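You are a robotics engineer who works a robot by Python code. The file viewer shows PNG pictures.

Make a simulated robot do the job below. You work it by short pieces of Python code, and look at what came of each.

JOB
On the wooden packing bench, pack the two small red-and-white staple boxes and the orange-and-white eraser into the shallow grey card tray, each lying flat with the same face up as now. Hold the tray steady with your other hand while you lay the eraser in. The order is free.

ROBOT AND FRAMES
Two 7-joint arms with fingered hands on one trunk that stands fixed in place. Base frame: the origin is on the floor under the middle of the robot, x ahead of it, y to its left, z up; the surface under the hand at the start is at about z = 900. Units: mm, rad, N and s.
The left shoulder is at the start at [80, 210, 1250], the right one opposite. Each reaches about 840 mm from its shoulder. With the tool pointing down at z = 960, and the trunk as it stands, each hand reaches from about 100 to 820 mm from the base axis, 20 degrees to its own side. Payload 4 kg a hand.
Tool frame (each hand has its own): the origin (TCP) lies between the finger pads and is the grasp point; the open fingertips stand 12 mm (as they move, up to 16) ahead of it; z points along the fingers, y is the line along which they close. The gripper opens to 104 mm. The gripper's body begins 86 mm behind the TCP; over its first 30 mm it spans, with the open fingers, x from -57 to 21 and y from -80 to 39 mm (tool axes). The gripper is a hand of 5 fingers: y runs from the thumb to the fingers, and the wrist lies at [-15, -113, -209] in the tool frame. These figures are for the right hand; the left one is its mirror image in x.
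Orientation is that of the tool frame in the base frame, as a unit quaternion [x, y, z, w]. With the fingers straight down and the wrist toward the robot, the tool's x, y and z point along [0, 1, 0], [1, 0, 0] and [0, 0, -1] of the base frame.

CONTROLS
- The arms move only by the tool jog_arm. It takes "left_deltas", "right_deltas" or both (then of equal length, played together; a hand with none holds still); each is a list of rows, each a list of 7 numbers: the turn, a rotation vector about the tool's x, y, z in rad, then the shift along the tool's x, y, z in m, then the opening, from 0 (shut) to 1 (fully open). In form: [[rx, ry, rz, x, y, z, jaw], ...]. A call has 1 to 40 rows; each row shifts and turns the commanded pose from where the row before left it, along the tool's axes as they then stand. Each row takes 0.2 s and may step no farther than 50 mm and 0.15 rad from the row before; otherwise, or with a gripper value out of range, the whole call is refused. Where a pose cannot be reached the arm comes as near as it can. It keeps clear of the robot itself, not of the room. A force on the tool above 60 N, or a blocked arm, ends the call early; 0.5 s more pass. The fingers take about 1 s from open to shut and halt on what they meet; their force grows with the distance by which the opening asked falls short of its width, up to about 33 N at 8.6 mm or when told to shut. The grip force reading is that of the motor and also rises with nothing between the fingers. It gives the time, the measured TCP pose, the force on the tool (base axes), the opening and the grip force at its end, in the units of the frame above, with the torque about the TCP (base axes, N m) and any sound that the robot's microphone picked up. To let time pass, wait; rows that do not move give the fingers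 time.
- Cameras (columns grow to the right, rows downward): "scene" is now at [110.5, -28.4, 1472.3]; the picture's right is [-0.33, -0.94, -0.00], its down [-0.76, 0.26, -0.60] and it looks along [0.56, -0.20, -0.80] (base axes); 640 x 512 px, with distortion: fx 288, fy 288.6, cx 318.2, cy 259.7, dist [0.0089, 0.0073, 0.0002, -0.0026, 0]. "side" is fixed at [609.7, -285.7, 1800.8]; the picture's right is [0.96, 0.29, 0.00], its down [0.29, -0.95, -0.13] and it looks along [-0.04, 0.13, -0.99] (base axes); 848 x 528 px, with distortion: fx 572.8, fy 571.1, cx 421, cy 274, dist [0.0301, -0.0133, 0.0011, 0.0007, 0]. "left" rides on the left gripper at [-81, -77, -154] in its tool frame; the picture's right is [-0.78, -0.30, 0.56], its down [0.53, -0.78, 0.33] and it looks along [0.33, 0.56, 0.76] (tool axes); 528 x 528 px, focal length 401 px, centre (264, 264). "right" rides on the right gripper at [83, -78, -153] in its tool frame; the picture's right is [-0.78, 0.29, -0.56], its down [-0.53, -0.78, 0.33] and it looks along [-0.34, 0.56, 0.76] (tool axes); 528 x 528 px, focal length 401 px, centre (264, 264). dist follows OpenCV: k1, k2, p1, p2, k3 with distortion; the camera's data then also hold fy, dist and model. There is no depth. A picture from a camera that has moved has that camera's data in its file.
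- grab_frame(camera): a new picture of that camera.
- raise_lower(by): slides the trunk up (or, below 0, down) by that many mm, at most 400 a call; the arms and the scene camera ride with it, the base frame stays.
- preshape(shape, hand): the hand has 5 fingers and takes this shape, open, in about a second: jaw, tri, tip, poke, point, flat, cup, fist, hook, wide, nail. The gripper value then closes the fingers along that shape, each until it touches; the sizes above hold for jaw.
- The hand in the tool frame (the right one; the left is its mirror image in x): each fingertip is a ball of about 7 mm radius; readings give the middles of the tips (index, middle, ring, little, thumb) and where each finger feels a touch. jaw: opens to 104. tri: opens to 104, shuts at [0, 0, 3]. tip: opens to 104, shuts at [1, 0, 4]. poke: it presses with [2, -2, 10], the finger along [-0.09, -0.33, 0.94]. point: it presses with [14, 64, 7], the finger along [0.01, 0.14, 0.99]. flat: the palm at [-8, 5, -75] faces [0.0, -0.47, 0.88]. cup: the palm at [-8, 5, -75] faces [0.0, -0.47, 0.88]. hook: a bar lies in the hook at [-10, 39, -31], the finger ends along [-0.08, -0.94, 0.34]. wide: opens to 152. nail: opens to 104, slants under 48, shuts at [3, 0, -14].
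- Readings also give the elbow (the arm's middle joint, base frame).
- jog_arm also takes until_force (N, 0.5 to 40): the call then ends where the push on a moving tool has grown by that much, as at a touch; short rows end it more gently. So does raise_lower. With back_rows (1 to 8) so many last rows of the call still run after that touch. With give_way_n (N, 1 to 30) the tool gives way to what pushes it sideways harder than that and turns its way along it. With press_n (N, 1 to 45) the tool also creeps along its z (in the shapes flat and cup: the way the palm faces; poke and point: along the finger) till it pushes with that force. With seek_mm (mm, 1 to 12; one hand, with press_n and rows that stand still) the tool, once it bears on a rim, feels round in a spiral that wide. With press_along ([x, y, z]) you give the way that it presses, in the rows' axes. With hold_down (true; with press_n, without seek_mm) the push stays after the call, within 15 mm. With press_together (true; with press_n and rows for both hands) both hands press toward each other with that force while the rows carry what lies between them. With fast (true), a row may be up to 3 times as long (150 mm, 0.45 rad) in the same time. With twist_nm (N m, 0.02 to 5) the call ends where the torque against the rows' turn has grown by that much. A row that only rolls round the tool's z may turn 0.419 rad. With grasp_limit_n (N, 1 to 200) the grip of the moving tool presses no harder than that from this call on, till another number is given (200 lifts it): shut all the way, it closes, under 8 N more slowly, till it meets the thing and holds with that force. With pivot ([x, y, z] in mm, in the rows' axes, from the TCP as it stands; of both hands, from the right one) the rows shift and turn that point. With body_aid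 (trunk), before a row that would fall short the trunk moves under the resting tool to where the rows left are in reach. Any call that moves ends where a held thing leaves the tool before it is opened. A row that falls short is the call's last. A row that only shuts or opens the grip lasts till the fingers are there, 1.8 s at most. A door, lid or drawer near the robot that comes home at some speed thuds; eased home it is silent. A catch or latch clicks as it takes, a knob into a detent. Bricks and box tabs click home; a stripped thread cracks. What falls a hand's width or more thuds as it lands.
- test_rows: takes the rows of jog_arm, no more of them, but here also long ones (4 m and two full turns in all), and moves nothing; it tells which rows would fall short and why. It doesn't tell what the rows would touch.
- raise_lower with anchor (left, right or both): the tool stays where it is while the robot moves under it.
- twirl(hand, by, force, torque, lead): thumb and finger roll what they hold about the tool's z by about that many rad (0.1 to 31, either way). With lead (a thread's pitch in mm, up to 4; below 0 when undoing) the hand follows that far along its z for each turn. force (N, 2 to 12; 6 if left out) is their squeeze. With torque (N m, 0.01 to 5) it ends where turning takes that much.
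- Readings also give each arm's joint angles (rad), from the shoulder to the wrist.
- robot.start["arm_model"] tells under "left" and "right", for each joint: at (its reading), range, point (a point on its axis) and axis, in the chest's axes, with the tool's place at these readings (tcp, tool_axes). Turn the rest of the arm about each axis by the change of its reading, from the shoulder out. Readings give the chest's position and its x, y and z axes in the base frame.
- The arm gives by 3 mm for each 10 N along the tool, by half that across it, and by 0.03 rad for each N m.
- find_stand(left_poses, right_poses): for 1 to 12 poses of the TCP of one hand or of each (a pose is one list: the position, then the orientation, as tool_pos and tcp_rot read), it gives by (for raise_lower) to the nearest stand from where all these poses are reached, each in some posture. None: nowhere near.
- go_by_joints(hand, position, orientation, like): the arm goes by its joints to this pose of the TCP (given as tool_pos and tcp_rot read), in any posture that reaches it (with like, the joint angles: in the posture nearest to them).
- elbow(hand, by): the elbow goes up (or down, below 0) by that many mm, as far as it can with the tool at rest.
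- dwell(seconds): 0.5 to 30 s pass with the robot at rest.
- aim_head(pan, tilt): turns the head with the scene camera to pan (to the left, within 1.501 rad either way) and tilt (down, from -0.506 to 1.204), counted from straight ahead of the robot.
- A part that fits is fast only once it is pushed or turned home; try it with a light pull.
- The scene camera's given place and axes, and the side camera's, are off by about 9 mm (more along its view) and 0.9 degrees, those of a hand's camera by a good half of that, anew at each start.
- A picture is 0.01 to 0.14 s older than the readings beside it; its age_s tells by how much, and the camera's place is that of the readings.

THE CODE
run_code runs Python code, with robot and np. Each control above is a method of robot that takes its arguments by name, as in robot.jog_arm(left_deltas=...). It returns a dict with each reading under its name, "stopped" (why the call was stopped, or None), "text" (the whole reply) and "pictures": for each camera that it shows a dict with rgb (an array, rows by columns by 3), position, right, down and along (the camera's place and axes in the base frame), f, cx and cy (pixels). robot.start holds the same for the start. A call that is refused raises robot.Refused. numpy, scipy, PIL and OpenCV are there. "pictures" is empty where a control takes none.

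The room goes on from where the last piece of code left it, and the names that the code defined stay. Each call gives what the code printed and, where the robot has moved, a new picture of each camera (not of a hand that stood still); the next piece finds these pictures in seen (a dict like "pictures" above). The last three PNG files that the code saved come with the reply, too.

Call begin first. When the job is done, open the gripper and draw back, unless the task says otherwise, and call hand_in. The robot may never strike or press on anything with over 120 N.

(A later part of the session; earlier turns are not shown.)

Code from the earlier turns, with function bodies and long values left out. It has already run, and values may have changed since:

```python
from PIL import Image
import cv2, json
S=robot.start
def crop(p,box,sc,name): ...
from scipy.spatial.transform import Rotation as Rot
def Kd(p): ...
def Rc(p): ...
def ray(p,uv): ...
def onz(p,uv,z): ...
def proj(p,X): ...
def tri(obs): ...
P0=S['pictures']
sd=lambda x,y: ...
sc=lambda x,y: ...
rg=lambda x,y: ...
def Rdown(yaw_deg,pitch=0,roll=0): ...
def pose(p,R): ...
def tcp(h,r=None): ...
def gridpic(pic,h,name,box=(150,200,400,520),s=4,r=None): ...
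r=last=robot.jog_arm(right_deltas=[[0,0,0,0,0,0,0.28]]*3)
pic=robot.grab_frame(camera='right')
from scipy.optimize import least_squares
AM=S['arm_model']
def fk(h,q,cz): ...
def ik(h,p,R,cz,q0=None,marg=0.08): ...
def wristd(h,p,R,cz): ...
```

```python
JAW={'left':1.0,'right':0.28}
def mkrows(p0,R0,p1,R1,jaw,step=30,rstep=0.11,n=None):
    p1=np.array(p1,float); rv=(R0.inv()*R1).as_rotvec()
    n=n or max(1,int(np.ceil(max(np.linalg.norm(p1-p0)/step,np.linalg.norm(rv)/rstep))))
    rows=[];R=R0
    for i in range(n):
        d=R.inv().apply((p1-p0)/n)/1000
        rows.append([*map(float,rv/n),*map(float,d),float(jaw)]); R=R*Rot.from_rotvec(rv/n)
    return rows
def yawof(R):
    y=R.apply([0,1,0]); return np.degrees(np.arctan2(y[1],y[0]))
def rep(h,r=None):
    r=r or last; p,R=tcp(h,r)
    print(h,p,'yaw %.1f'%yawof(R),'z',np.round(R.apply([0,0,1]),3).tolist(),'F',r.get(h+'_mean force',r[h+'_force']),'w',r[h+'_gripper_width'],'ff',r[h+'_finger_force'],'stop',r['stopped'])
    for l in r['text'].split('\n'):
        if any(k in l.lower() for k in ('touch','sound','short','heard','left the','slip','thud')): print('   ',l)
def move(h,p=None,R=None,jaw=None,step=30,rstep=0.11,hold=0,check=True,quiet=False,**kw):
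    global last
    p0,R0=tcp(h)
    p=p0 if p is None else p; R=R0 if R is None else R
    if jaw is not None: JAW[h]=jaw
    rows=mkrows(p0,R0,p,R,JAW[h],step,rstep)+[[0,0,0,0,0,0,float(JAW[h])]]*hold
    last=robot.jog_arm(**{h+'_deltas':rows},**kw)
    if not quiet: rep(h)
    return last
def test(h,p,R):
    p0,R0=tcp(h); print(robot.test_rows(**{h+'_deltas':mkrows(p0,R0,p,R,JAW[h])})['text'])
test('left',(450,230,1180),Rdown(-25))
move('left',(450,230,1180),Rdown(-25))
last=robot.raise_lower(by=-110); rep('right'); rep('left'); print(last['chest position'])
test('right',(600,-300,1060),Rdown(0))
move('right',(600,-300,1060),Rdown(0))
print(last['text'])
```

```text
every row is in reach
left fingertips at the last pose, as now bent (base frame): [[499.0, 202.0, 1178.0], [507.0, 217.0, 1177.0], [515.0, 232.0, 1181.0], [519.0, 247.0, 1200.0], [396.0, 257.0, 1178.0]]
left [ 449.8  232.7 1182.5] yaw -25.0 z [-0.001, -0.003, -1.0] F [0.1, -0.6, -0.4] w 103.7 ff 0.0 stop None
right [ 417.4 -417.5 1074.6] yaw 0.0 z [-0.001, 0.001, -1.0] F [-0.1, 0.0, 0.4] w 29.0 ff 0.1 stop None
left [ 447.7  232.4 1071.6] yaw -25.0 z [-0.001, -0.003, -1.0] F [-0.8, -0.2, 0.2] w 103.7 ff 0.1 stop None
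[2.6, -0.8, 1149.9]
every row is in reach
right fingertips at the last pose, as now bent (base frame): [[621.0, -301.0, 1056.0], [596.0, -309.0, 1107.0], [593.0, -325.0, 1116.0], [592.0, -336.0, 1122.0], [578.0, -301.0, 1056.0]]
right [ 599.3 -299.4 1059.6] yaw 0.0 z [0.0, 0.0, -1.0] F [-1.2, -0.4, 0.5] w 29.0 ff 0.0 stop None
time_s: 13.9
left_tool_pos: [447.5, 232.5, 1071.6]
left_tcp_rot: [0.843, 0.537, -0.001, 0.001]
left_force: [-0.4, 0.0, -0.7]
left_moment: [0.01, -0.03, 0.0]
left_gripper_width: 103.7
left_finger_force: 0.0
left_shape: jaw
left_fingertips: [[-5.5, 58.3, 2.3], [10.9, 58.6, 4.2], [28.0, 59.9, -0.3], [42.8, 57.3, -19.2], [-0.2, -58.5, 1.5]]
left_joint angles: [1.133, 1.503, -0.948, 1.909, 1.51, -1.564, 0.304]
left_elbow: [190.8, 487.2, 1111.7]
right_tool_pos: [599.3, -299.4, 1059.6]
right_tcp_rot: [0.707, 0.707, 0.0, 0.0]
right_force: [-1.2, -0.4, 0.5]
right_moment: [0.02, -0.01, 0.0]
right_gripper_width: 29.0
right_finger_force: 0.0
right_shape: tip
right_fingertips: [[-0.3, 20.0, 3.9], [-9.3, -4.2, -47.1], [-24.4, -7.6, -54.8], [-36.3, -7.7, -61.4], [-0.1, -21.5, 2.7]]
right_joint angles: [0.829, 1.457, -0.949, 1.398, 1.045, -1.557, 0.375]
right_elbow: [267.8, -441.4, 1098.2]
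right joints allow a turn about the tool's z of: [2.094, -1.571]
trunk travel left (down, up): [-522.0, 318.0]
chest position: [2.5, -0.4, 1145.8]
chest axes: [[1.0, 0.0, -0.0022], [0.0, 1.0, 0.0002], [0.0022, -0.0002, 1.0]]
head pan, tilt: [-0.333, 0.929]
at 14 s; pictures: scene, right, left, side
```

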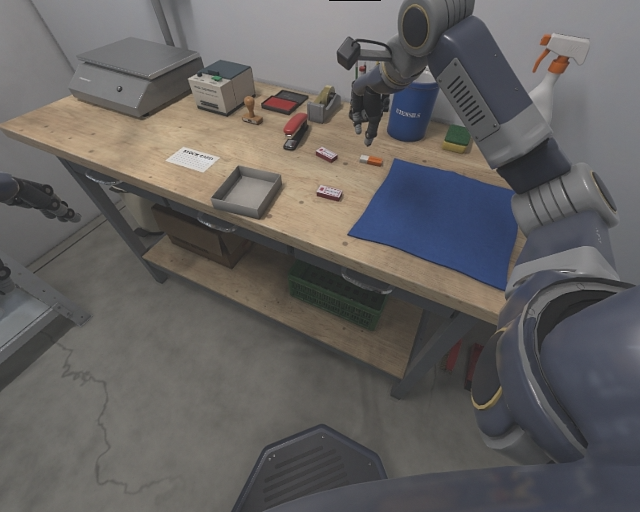

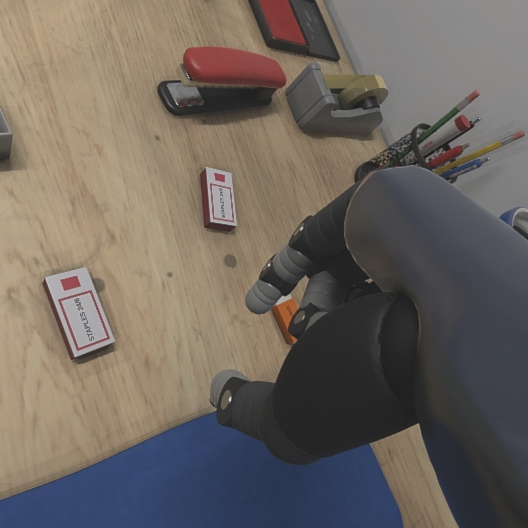

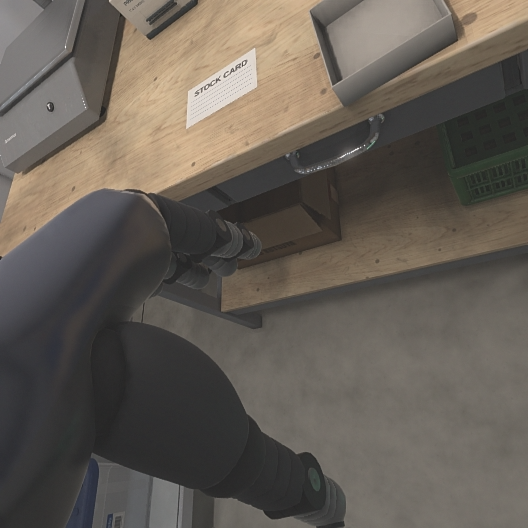

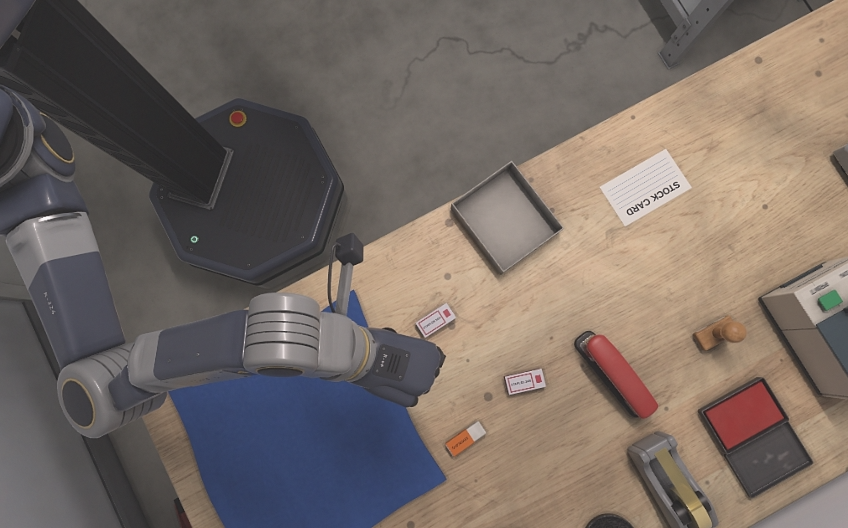

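```python
V=[]
def snap(h):
    global last
    last=robot.dwell(seconds=0.5)
    pic=robot.grab_frame(camera=h)['pictures'][h]
    p,R=tcp(h); v=dict(h=h,pic=pic,p=p,R=R,r=last); V.append(v); return v
def mount(v):
    return v['R'].inv().apply(v['pic']['position']-v['p']), v['R'].inv().as_matrix()@Rc(v['pic'])
snap('right')
for p,R in (((600,-300,1000),Rdown(40)),((600,-200,1040),Rdown(65)),((640,-140,1000),Rdown(40)),((620,-160,1050),Rdown(0)),((680,-100,1020),Rdown(-38)),((680,-220,1000),Rdown(-45)),((700,-370,1000),Rdown(-38)),((660,-300,980),Rdown(0,0,-15))):
    move('right',p,R); v=snap('right')
for v in V: print(mount(v)[0],np.round(mount(v)[1][:,2],4).tolist())
ims=[v['pic']['rgb'] for v in V]
Image.fromarray(np.vstack([np.hstack(ims[i:i+3]) for i in (0,3,6)])).save('a.png')
```

```text
right [ 599.2 -304.2 1000. ] yaw 39.9 z [0.004, -0.002, -1.0] F [0.4, 0.2, 0.0] w 29.0 ff 0.1 stop None
right [ 600.7 -199.3 1038.8] yaw 65.0 z [-0.003, 0.003, -1.0] F [0.0, 1.0, -0.9] w 29.0 ff 0.0 stop None
right [ 640.7 -137.  1001.7] yaw 40.1 z [0.006, -0.001, -1.0] F [-0.3, 1.4, -1.0] w 29.0 ff 0.0 stop None
right [ 618.5 -159.5 1048.9] yaw -0.2 z [-0.001, 0.001, -1.0] F [-0.2, 0.1, 0.8] w 29.0 ff 0.1 stop None
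right [ 678.5 -100.5 1020. ] yaw -37.8 z [0.001, -0.002, -1.0] F [-1.0, -0.3, 0.6] w 29.0 ff 0.1 stop None
right [ 681.7 -220.7 1000.7] yaw -44.7 z [-0.003, 0.003, -1.0] F [0.9, 0.5, 0.4] w 29.0 ff 0.1 stop None
right [ 700.8 -371.9 1000. ] yaw -38.4 z [0.004, 0.002, -1.0] F [0.7, 0.1, 0.6] w 29.0 ff 0.1 stop None
right [ 655.7 -300.5  980.5] yaw 0.3 z [-0.001, -0.259, -0.966] F [-0.1, 0.1, 0.1] w 29.0 ff 0.0 stop None
[  82.7  -78.1 -150.9] [-0.3321, 0.5576, 0.7607]
[  83.8  -76.5 -152.8] [-0.3317, 0.5566, 0.7617]
[  84.2  -77.1 -153.9] [-0.334, 0.5568, 0.7605]
[  83.8  -77.  -151.3] [-0.3326, 0.556, 0.7618]
[  82.   -79.  -153.6] [-0.331, 0.5575, 0.7614]
[  82.9  -77.7 -153.5] [-0.3326, 0.5556, 0.762]
[  82.   -79.7 -150.3] [-0.3312, 0.5552, 0.7629]
[  83.2  -78.9 -153.3] [-0.3339, 0.5559, 0.7613]
[  84.   -77.  -153.1] [-0.3336, 0.5569, 0.7607]
at 32 s; pictures: scene, right, side, a.png
```

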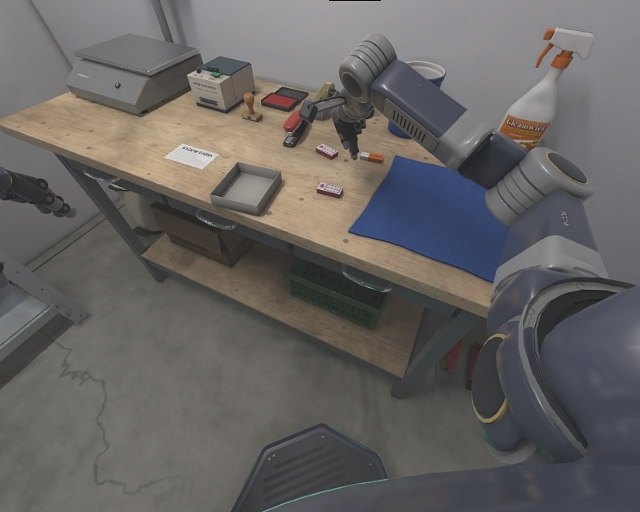

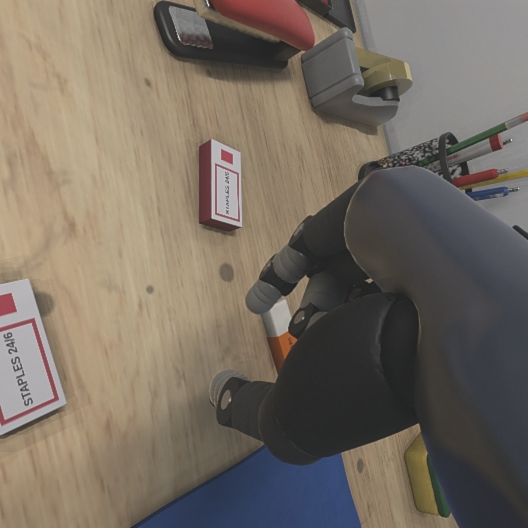

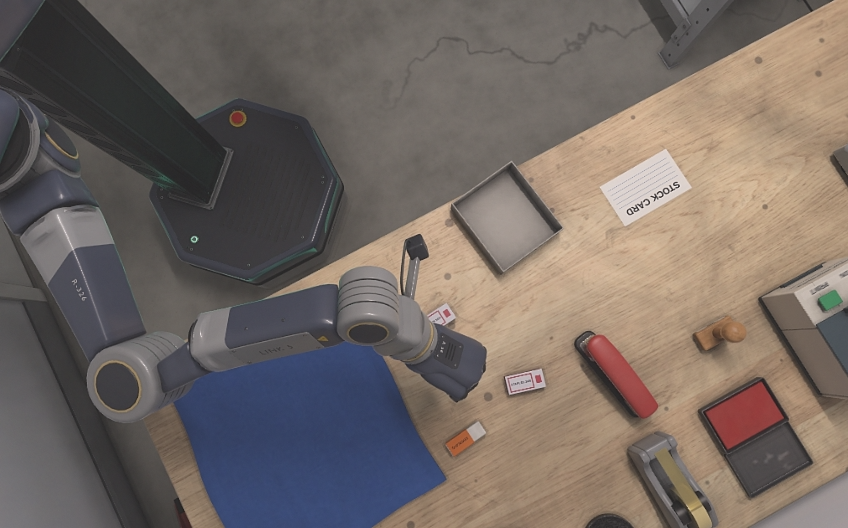

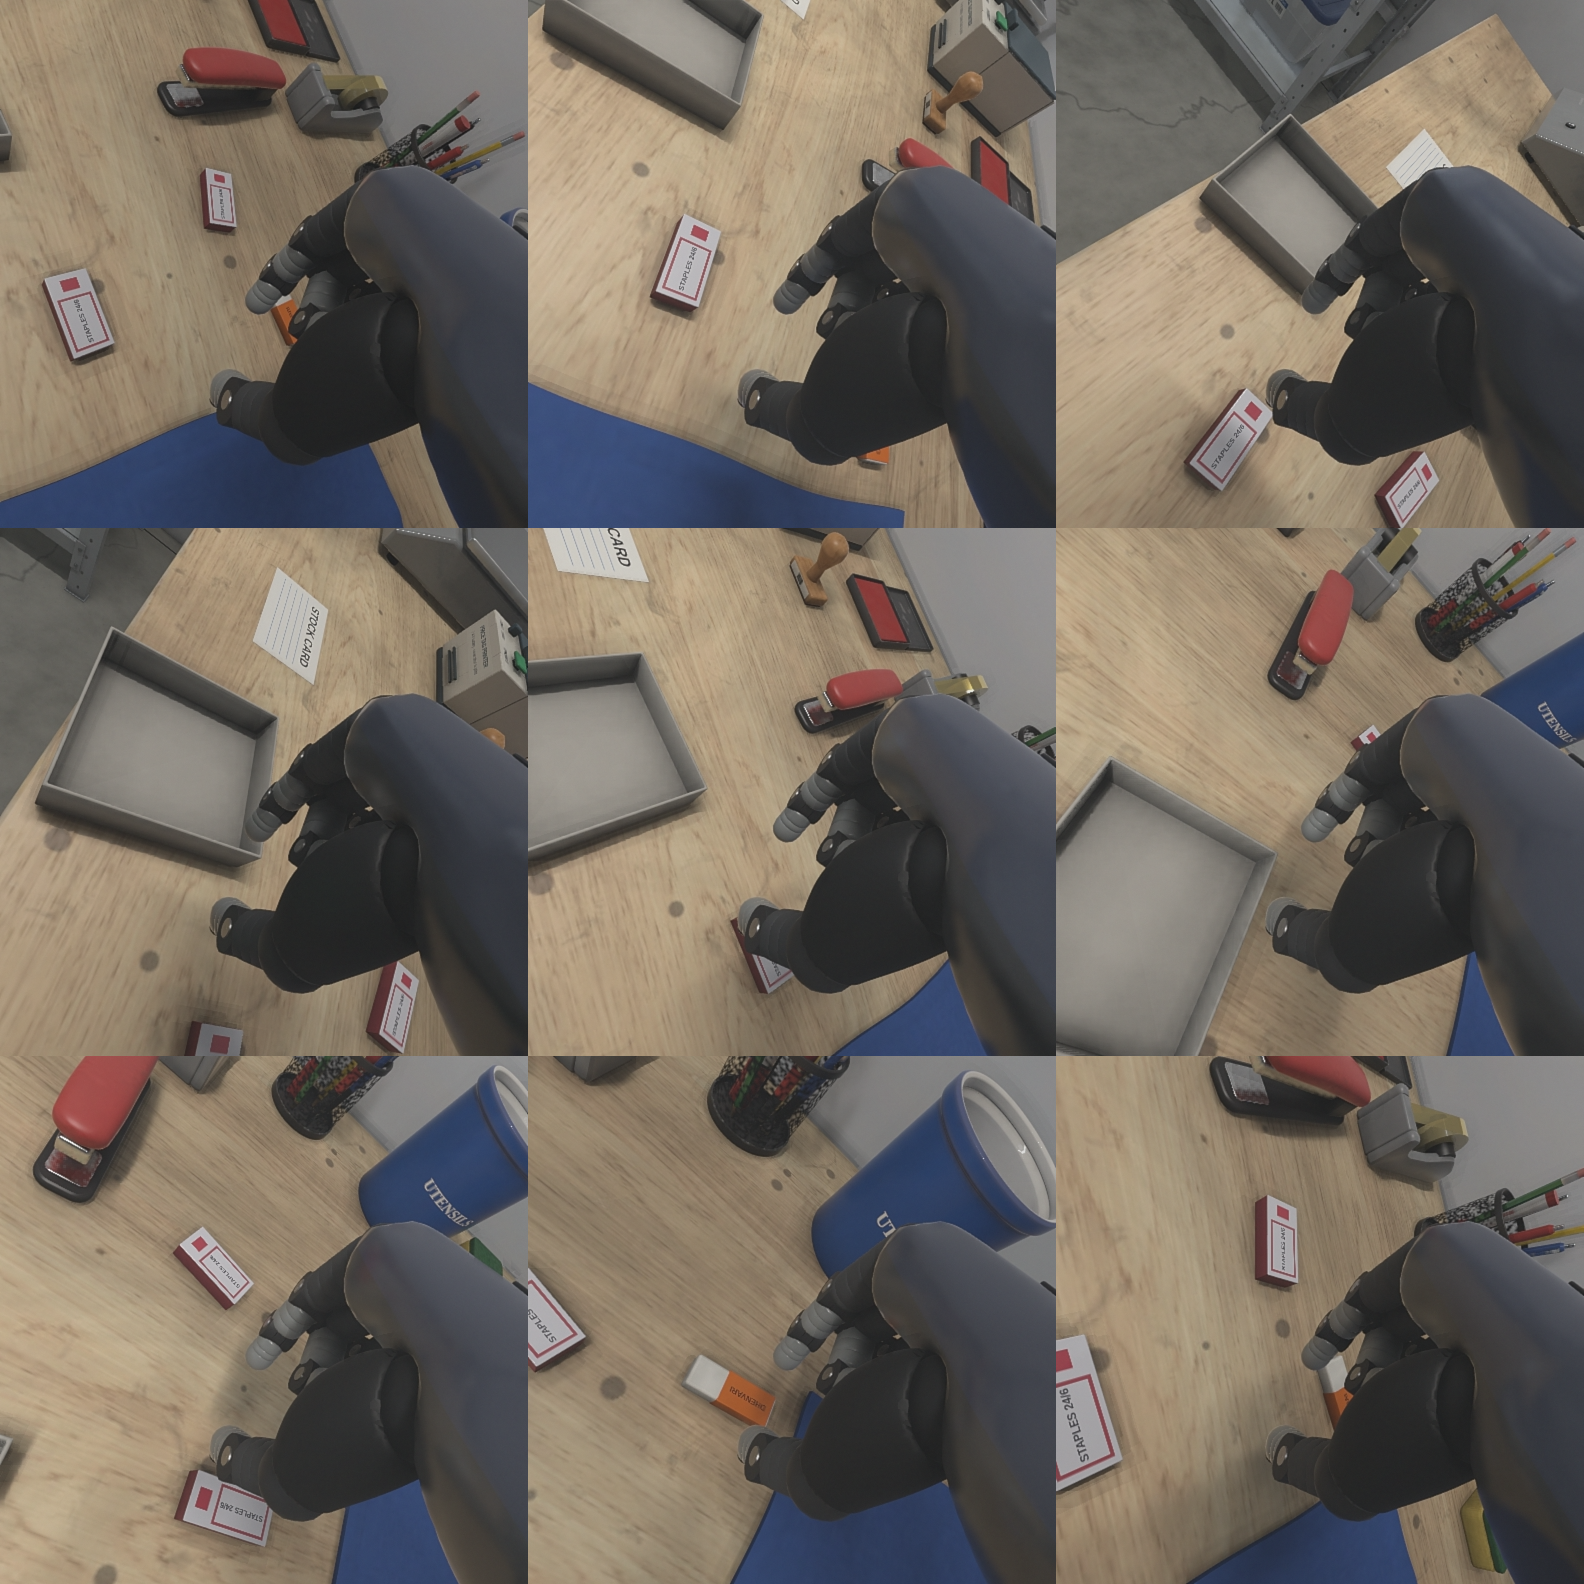

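```python
CAL={'right':np.zeros(6),'left':np.zeros(6)}
def corr(pic,c):
    q=dict(pic); R=Rc(pic); R=Rot.from_matrix(R).as_matrix()
    q['position']=np.array(pic['position'])+R@c[:3]; R2=R@Rot.from_rotvec(c[3:6]).as_matrix()
    q['right'],q['down'],q['along']=R2.T; return q
def pj(p,X):
    Xc=(np.atleast_2d(X)-p['position'])@Rc(p)
    if 'dist' in p: return proj(p,X)
    return np.c_[p['f']*Xc[:,0]/Xc[:,2]+p['cx'],p['f']*Xc[:,1]/Xc[:,2]+p['cy']]
def bz(p,uv,z):
    uv=np.atleast_2d(np.array(uv,float))
    if 'dist' in p:
        K,d=Kd(p); n=cv2.undistortPoints(uv[:,None],K,d)[:,0]
    else: n=(uv-[p['cx'],p['cy']])/p['f']
    v=np.c_[n,np.ones(len(n))]@Rc(p).T
    return p['position']+v*((z-p['position'][2])/v[:,2])[:,None]
def ortho(p,z,x0,x1,y0,y1,res=0.5,img=None):
    # picture up = +x, picture left = +y
    xs=np.arange(x1,x0,-res); ys=np.arange(y1,y0,-res); X,Y=np.meshgrid(xs,ys,indexing='ij')
    W=np.c_[X.ravel(),Y.ravel(),np.full(X.size,float(z))]; uv=pj(p,W)
    uv[((W-p['position'])@p['along'])<20]=-10
    uv=uv.reshape(*X.shape,2).astype(np.float32)
    return cv2.remap(p['rgb'] if img is None else img,uv[...,0],uv[...,1],cv2.INTER_CUBIC if img is None else cv2.INTER_NEAREST),uv
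def woodmask(rgb):
    hsv=cv2.cvtColor(cv2.GaussianBlur(rgb,(5,5),0),cv2.COLOR_RGB2HSV)
    m=((hsv[...,0]>8)&(hsv[...,0]<24)&(hsv[...,1]>45)&(hsv[...,1]<135)&(hsv[...,2]>75)).astype(np.uint8)
    m=cv2.morphologyEx(m,cv2.MORPH_CLOSE,np.ones((5,5),np.uint8)); return cv2.erode(m,np.ones((7,7),np.uint8),borderValue=0)
def matches(pics,z,srch,box=(480,900,-480,150),res=0.6,h=28,thr=0.6):
    O=[]
    for p in pics:
        im,uv=ortho(p,z,*box,res); m,_=ortho(p,z,*box,res,woodmask(p['rgb']))
        g=cv2.cvtColor(im,cv2.COLOR_RGB2GRAY).astype(np.float32); mf=m.astype(np.float32)
        g=(cv2.GaussianBlur(g,(0,0),1.2)-cv2.GaussianBlur(g*mf,(0,0),7)/(cv2.GaussianBlur(mf,(0,0),7)+1e-3))*mf
        O.append((g,m,uv))
    M=[]
    H,Wd=O[0][0].shape
    for i in range(len(pics)):
        for j in range(i+1,len(pics)):
            for r in range(h+srch,H-h-srch,36):
                for c in range(h+srch,Wd-h-srch,36):
                    if O[i][1][r-h:r+h,c-h:c+h].mean()<.97 or O[j][1][r-h:r+h,c-h:c+h].mean()<.9: continue
                    s=cv2.matchTemplate(O[j][0][r-h-srch:r+h+srch,c-h-srch:c+h+srch],O[i][0][r-h:r+h,c-h:c+h],cv2.TM_CCOEFF_NORMED)
                    a,b=np.unravel_index(s.argmax(),s.shape)
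                    if s[a,b]<thr or min(a,b)<1 or max(a,b)>=2*srch: continue
                    da=.5*(s[a-1,b]-s[a+1,b])/(s[a-1,b]-2*s[a,b]+s[a+1,b]); db=.5*(s[a,b-1]-s[a,b+1])/(s[a,b-1]-2*s[a,b]+s[a,b+1])
                    Xj=np.array([box[1]-res*(r+a+da-srch),box[3]-res*(c+b+db-srch),z])
                    M.append((i,j,*O[i][2][r,c],*pj(pics[j],Xj)[0]))
    return np.array(M)
def solve(raw,M,c0,z0,fixz=False):
    n=len(raw)
    def cams(x): return [corr(raw[k],x[:6]+x[7+6*k:13+6*k]) for k in range(n)]
    def f(x,split=False):
        C=cams(x); A=np.zeros((len(M),3));B=A.copy()
        for k in range(n):
            a=M[:,0]==k;b=M[:,1]==k
            if a.any():A[a]=bz(C[k],M[a,2:4],x[6])
            if b.any():B[b]=bz(C[k],M[b,4:6],x[6])
        d=(A-B)[:,:2]
        if split: return d
        e=d.ravel()/0.5; e=np.sign(e)*np.sqrt(2*np.log1p(e*e/2))
        pr=np.r_[x[:3]/6,x[3:6]/0.01,(x[6]-z0)/(0.1 if fixz else 20),(x[7:].reshape(n,6)/np.array([.5,.5,.5,.001,.001,.001])).ravel()]
        return np.r_[e*0.5,pr]
    x0=np.r_[c0,z0,np.zeros(6*n)]
    s=least_squares(f,x0,x_scale=np.r_[1,1,1,.003,.003,.003,1,np.tile([1,1,1,.003,.003,.003],n)])
    d=f(s.x,True); cov=np.linalg.inv(s.jac.T@s.jac)
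    print(len(M),'med res',np.round(np.median(np.linalg.norm(d,axis=1)),2),'t',s.x[:3],'r deg',np.round(np.degrees(s.x[3:6]),2).tolist(),'z',round(s.x[6],1),'sd',np.round(np.sqrt(np.diag(cov))[:7],3).tolist())
    return s.x,cams(s.x)
raw=[v['pic'] for v in V]
M=matches(raw,900,36); x,C=solve(raw,M,np.zeros(6),900)
M=matches(C,x[6],8); x,C=solve(raw,M,x[:6],x[6])
print(np.round(x[7:].reshape(-1,6)*[1,1,1,1000,1000,1000],1))
CAL['right']=x[:6]; ZT=x[6]
gridpic(corr(V[0]['pic'],CAL['right']),'right','a.png',r=V[0]['r'])
```

```text
840 med res 0.22 t [ 8.9  1.8 13.2] r deg [-0.27, -0.15, 0.03] z 900.0 sd [1.332, 0.804, 1.635, 0.001, 0.001, 0.002, 2.304]
846 med res 0.07 t [ 8.8  1.8 13.2] r deg [-0.27, -0.14, 0.04] z 900.0 sd [1.325, 0.798, 1.633, 0.001, 0.001, 0.002, 2.3]
[[ 0.1  0.5 -0.6 -0.7  0.4  0.7]
 [ 0.1  0.3  0.3 -0.7  0.1 -0.2]
 [-0.1 -0.1  0.7  0.3 -0.2 -0. ]
 [-0.1  0.  -0.6  0.  -0.  -0.1]
 [-0.7 -0.2  0.8 -0.2 -1.   0.4]
 [-0.3  0.2 -0.2  0.2 -0.1 -0.3]
 [ 1.4 -0.9 -0.6  1.3  1.2  0. ]
 [-0.5  0.3  0.  -0.2 -0.6 -0.4]
 [ 0.2 -0.2  0.3  0.1  0.1  0. ]]
at 32 s; pictures: a.png
```

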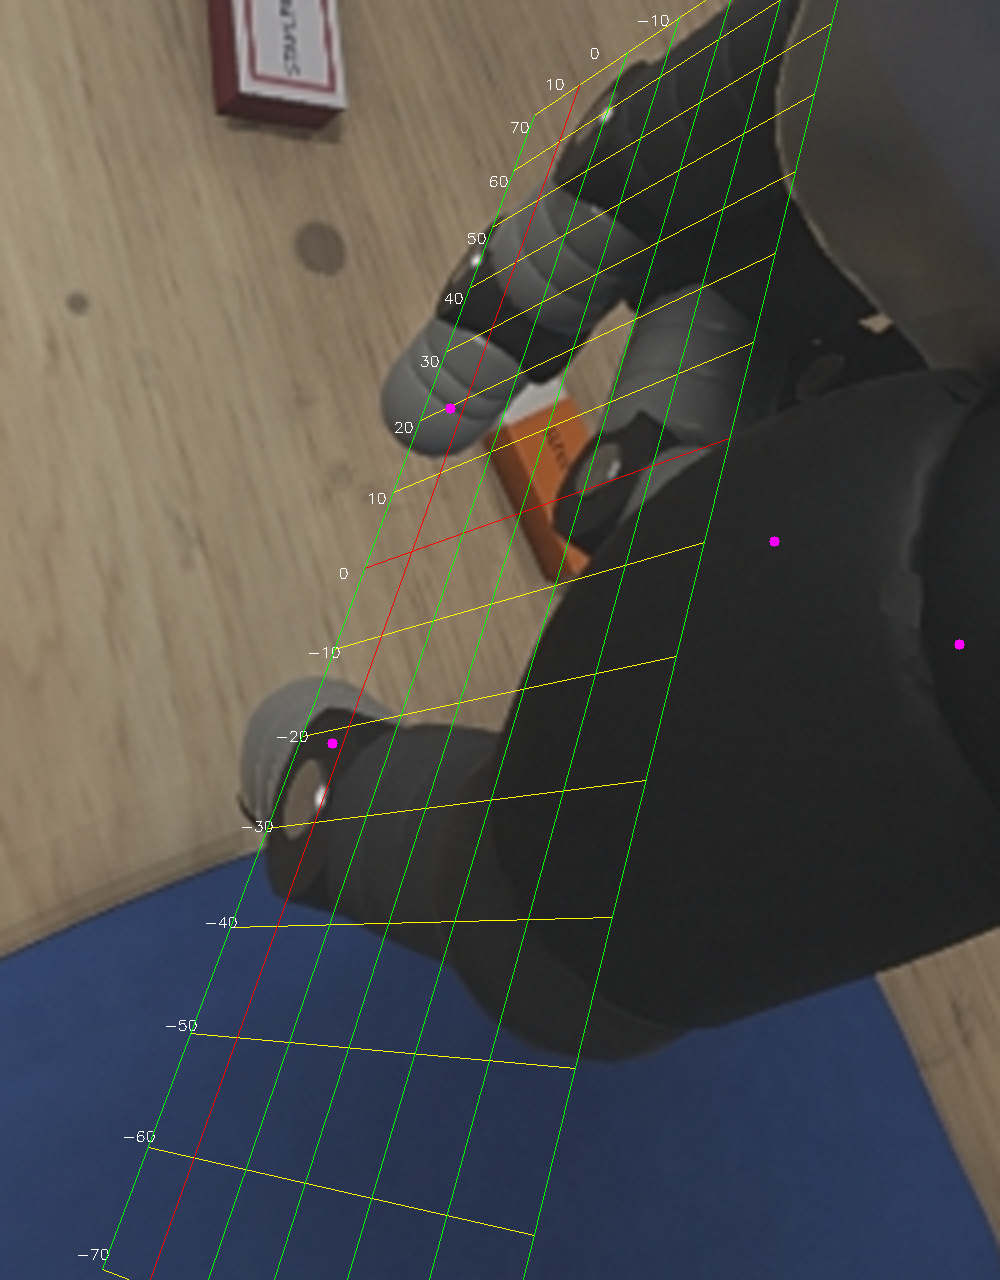

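```python
def tiles(lst,name,s=4,size=200,cols=3):
    out=[]
    for p,X in lst:
        c=np.round(pj(p,X)[0]).astype(int); x0,y0=c-size//2
        im=np.array(Image.fromarray(p['rgb']).crop((x0,y0,x0+size,y0+size)).resize((size*s,size*s),Image.BICUBIC))
        out.append(im); print(len(out)-1,(int(x0),int(y0)))
    while len(out)%cols: out.append(np.zeros_like(out[0]))
    Image.fromarray(np.vstack([np.hstack(out[i:i+cols]) for i in range(0,len(out),cols)])).save(name)
tiles([(C[0],(616,-231,908)),(C[1],(616,-231,908)),(C[2],(616,-231,908)),(C[6],(773,-281,908)),(C[8],(773,-281,908)),(C[3],(773,-281,908)),(C[7],(712,-389,908)),(corr(P0['right'],CAL['right']),(712,-389,908))],'a.png',s=4,size=125,cols=3)
crop(C[3],(20,80,300,360),4,'b.png')
crop(C[5],(0,210,240,528),4,'c.png')
```

```text
0 (3, 250)
1 (88, 190)
2 (108, 362)
3 (146, 156)
4 (150, 120)
5 (325, 409)
6 (132, 279)
7 (131, 110)
at 32 s; pictures: a.png, b.png, c.png
```

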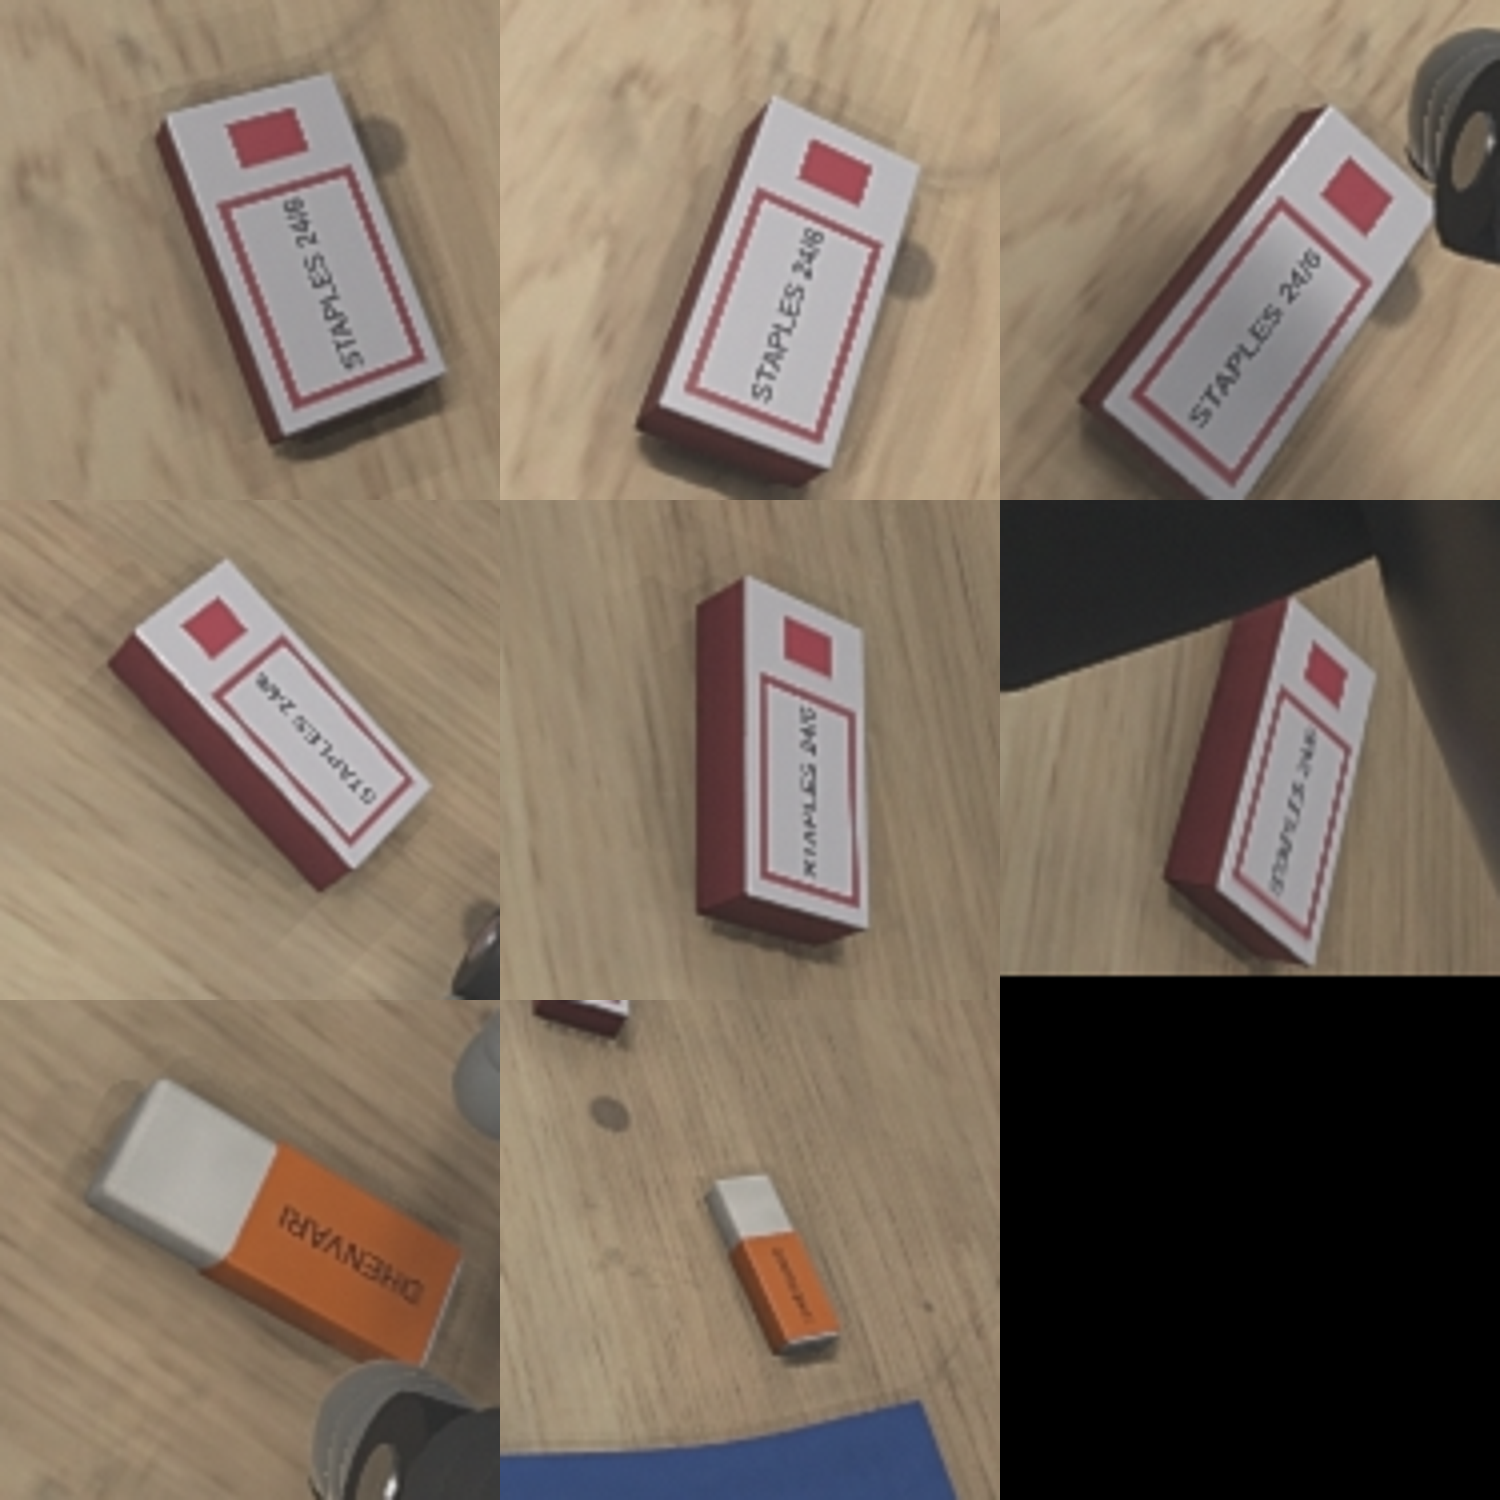

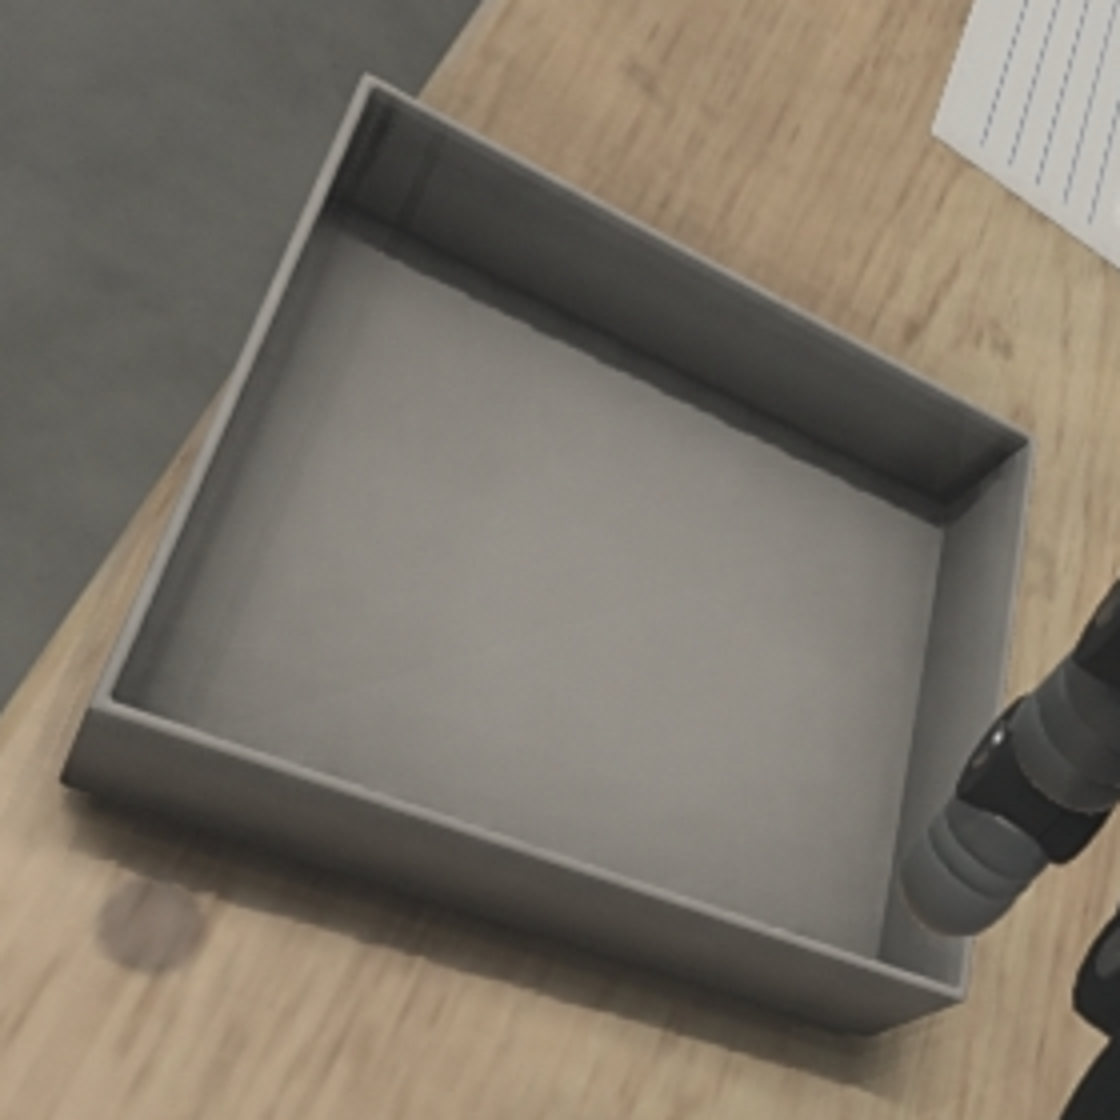

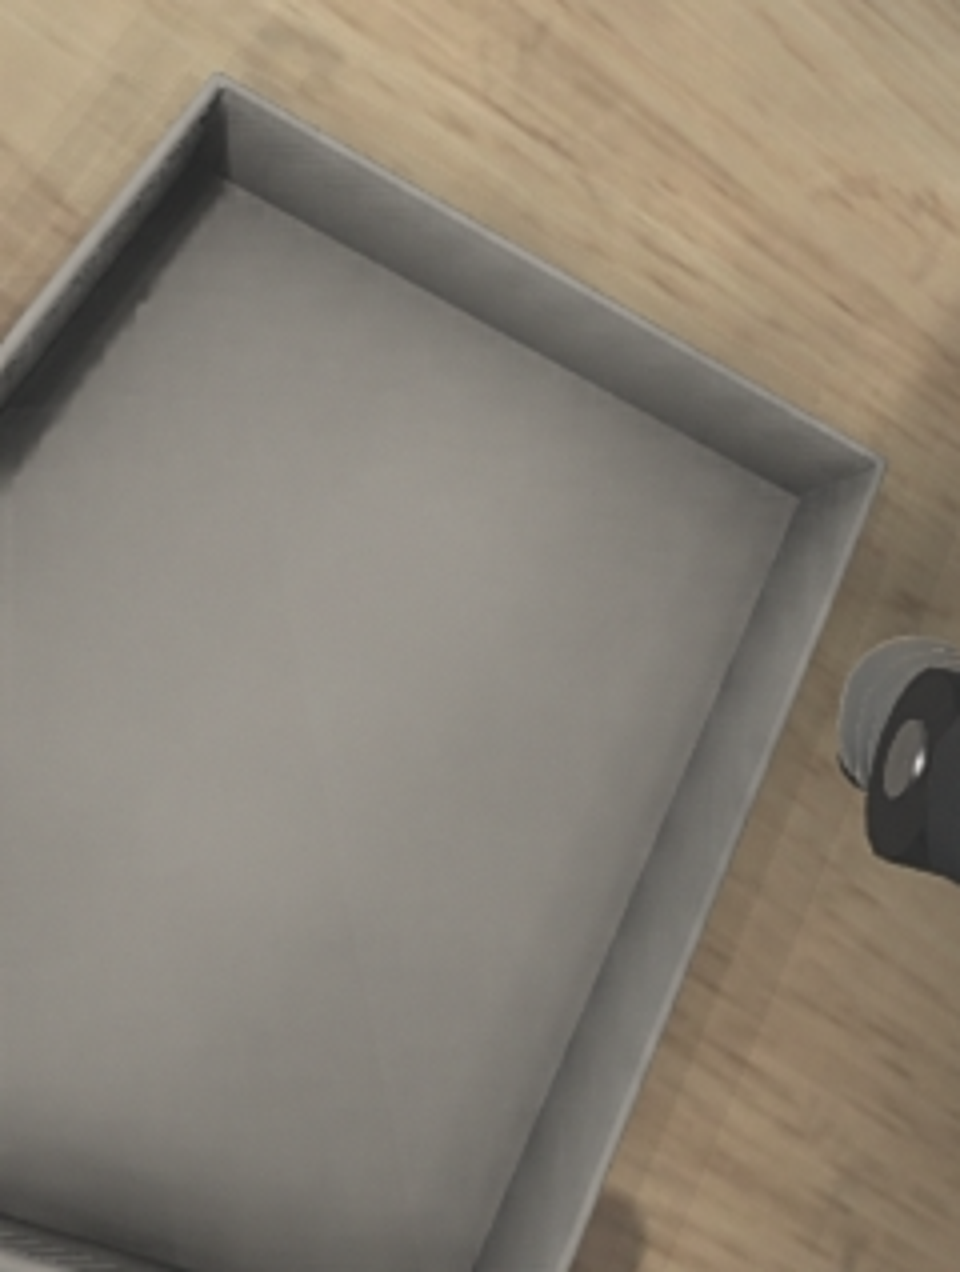

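```python
def boxpts(b,z0=900):
    cx,cy,a,L,W,H=b; e=np.array([np.cos(np.radians(a)),np.sin(np.radians(a))]); n=np.array([-e[1],e[0]])
    c=[np.array([cx,cy])+s*L/2*e+t*W/2*n for s,t in((1,1),(1,-1),(-1,-1),(-1,1))]
    return np.array([[*p,z0+H] for p in c]+[[*p,z0] for p in c])
def fitbox(b0,obs,z0=900):
    f=lambda b:np.concatenate([pj(p,boxpts(b,z0)[k])[0]-uv for p,k,uv in obs])
    s=least_squares(f,b0); print(s.x,'rms',np.round(np.sqrt(np.mean(s.fun**2)),2)); return s.x
org=[(3,250),(88,190),(108,362),(146,156),(150,120),(325,409),(132,279),(131,110)]
def T(x,y):
    i=int(y//500)*3+int(x//500); return np.array([org[i][0]+(x%500)/4-.5,org[i][1]+(y%500)/4-.5])
Cs=corr(P0['right'],CAL['right'])
bA=fitbox([616,-231,50,57,26,14],[(C[0],0,T(167,117)),(C[0],1,T(330,73)),(C[0],2,T(447,371)),(C[0],3,T(283,436)),(C[1],0,T(773,95)),(C[1],1,T(921,168)),(C[1],2,T(829,468)),(C[1],3,T(660,404)),(C[1],7,T(637,429)),(C[2],0,T(1329,104)),(C[2],3,T(1103,405)),(C[2],7,T(1079,402))])
bB=fitbox([773,-281,30,57,26,14],[(C[6],0,T(136,631)),(C[6],1,T(226,558)),(C[6],2,T(432,787)),(C[6],3,T(354,868)),(C[6],4,T(108,663)),(C[6],7,T(320,892)),(C[8],0,T(745,575)),(C[8],1,T(862,630)),(C[8],2,T(868,928)),(C[8],3,T(745,893)),(C[8],7,T(697,913)),(C[3],1,T(1376,674)),(C[3],2,T(1311,967)),(C[3],3,T(1216,886)),(C[3],7,T(1165,878))])
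bE=fitbox([712,-389,52,58,20,10],[(C[7],0,T(100,1188)),(C[7],1,T(162,1075)),(C[7],2,T(466,1250)),(C[7],4,T(84,1200)),(Cs,0,T(712,1180)),(Cs,1,T(767,1175)),(Cs,2,T(838,1335)),(Cs,3,T(785,1347))])
t3=lambda x,y:np.array([20+x/4-.5,80+y/4-.5]); t5=lambda x,y:np.array([x/4-.5,210+y/4-.5])
bT=fitbox([675,-54,-38,130,116,33],[(C[3],3,t3(366,72)),(C[3],0,t3(1034,438)),(C[3],1,t3(965,999)),(C[3],2,t3(92,705)),(C[3],6,t3(61,780)),(C[3],5,t3(872,1036)),(C[5],0,t5(219,71)),(C[5],1,t5(886,463))])
eu=np.array([np.cos(np.radians(bT[2])),np.sin(np.radians(bT[2])),0]); ev=np.array([-eu[1],eu[0],0]); TC=np.array([bT[0],bT[1],0])
uvz=lambda X:np.array([(X-TC)@eu,(X-TC)@ev,X[2]])
W=lambda u,v,z:TC+u*eu+v*ev+[0,0,z]
print('inner floor corner',uvz(tri([(C[3],t3(880,958)),(C[5],t5(800,498))])[0]), uvz(bz(C[5],t5(800,498),902)[0]))
print('inner rim',uvz(bz(C[3],t3(113,697),900+bT[5])[0]))
print('edge',[uvz(bz(C[3],t3(*q),899)[0]) for q in ((0,715),(222,388),(420,98),(487,0))])
im,_=ortho(C[3],900,540,800,-190,80,0.3); Image.fromarray(im).save('a.png')
```

```text
[ 619.7 -238.5   49.8   57.5   27.6   13.4] rms 0.28
[ 777.7 -288.7   29.    57.6   27.5   13.1] rms 0.29
[ 715.3 -397.9   51.5   61.9   21.9    8.3] rms 0.36
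[679.9 -51.  -37.2 134.1 117.   31.2] rms 0.42
inner floor corner [ 58.1 -51.2 918.4] [ 65.6 -57.  902. ]
inner rim [-65.1 -56.7 931.2]
edge [array([-77.3, -51.6, 899. ]), array([-68.4,  13.3, 899. ]), array([-57.6,  90.1, 899. ]), array([-53.2, 121.9, 899. ])]
at 32 s; pictures: a.png
```

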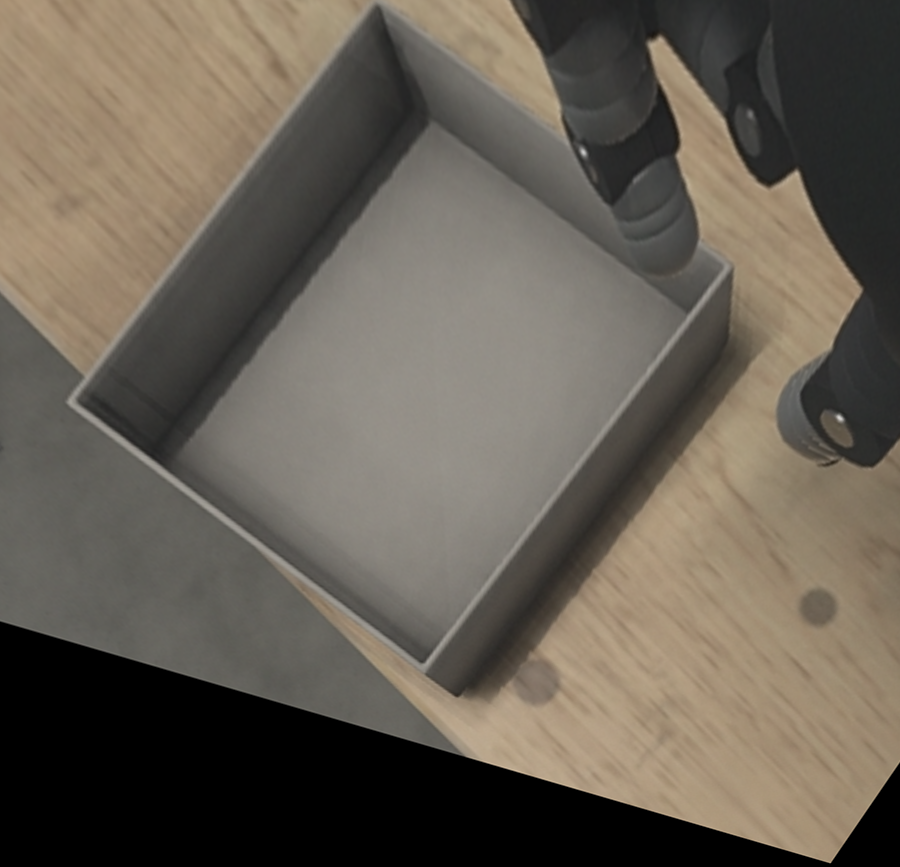

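```python
move('right',(715,-398,960),Rdown(-38.5),jaw=0.42); vE=snap('right')
last=robot.preshape(shape='tip',hand='left')
nL=len(V)
for p,R in (((560,90,1050),Rdown(-25)),((600,20,1030),Rdown(0)),((650,60,1010),Rdown(-45)),((660,80,1030),Rdown(-65,-10)),((640,20,1000),Rdown(-37,0,15)),(W(-66,15,990),Rdown(-37.2))):
    move('left',p,R,jaw=0.3); snap('left')
ims=[v['pic']['rgb'] for v in V[nL:]]
Image.fromarray(np.vstack([np.hstack(ims[i:i+3]) for i in (0,3)])).save('a.png')
crop(vE['pic'],(150,240,330,420),6,'b.png')
```

```text
right [ 717.3 -396.7  957.3] yaw -38.4 z [0.001, 0.007, -1.0] F [-0.6, 0.8, 0.4] w 42.5 ff 0.0 stop None
left [ 557.8   89.1 1049.4] yaw -25.4 z [0.004, 0.005, -1.0] F [-0.2, -0.2, -0.4] w 30.4 ff 0.1 stop None
left [ 599.8   20.4 1031. ] yaw -0.1 z [-0.004, -0.004, -1.0] F [0.2, 0.0, 0.1] w 30.2 ff 0.0 stop None
left [ 651.1   59.4 1010.6] yaw -45.1 z [0.008, 0.001, -1.0] F [0.0, 1.2, 0.4] w 30.2 ff 0.1 stop None
left [ 661.6   82.  1029.9] yaw -65.1 z [0.079, -0.162, -0.984] F [-0.3, 0.3, 0.7] w 30.2 ff 0.1 stop None
left [ 638.8   19.6 1000.4] yaw -36.9 z [0.153, 0.214, -0.965] F [-0.1, 0.8, 0.1] w 30.2 ff 0.1 stop None
left [636.6  -0.2 989.7] yaw -36.8 z [-0.004, 0.003, -1.0] F [-0.3, -0.7, -0.2] w 30.2 ff 0.0 stop None
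at 48 s; pictures: scene, right, left, side, a.png, b.png
```

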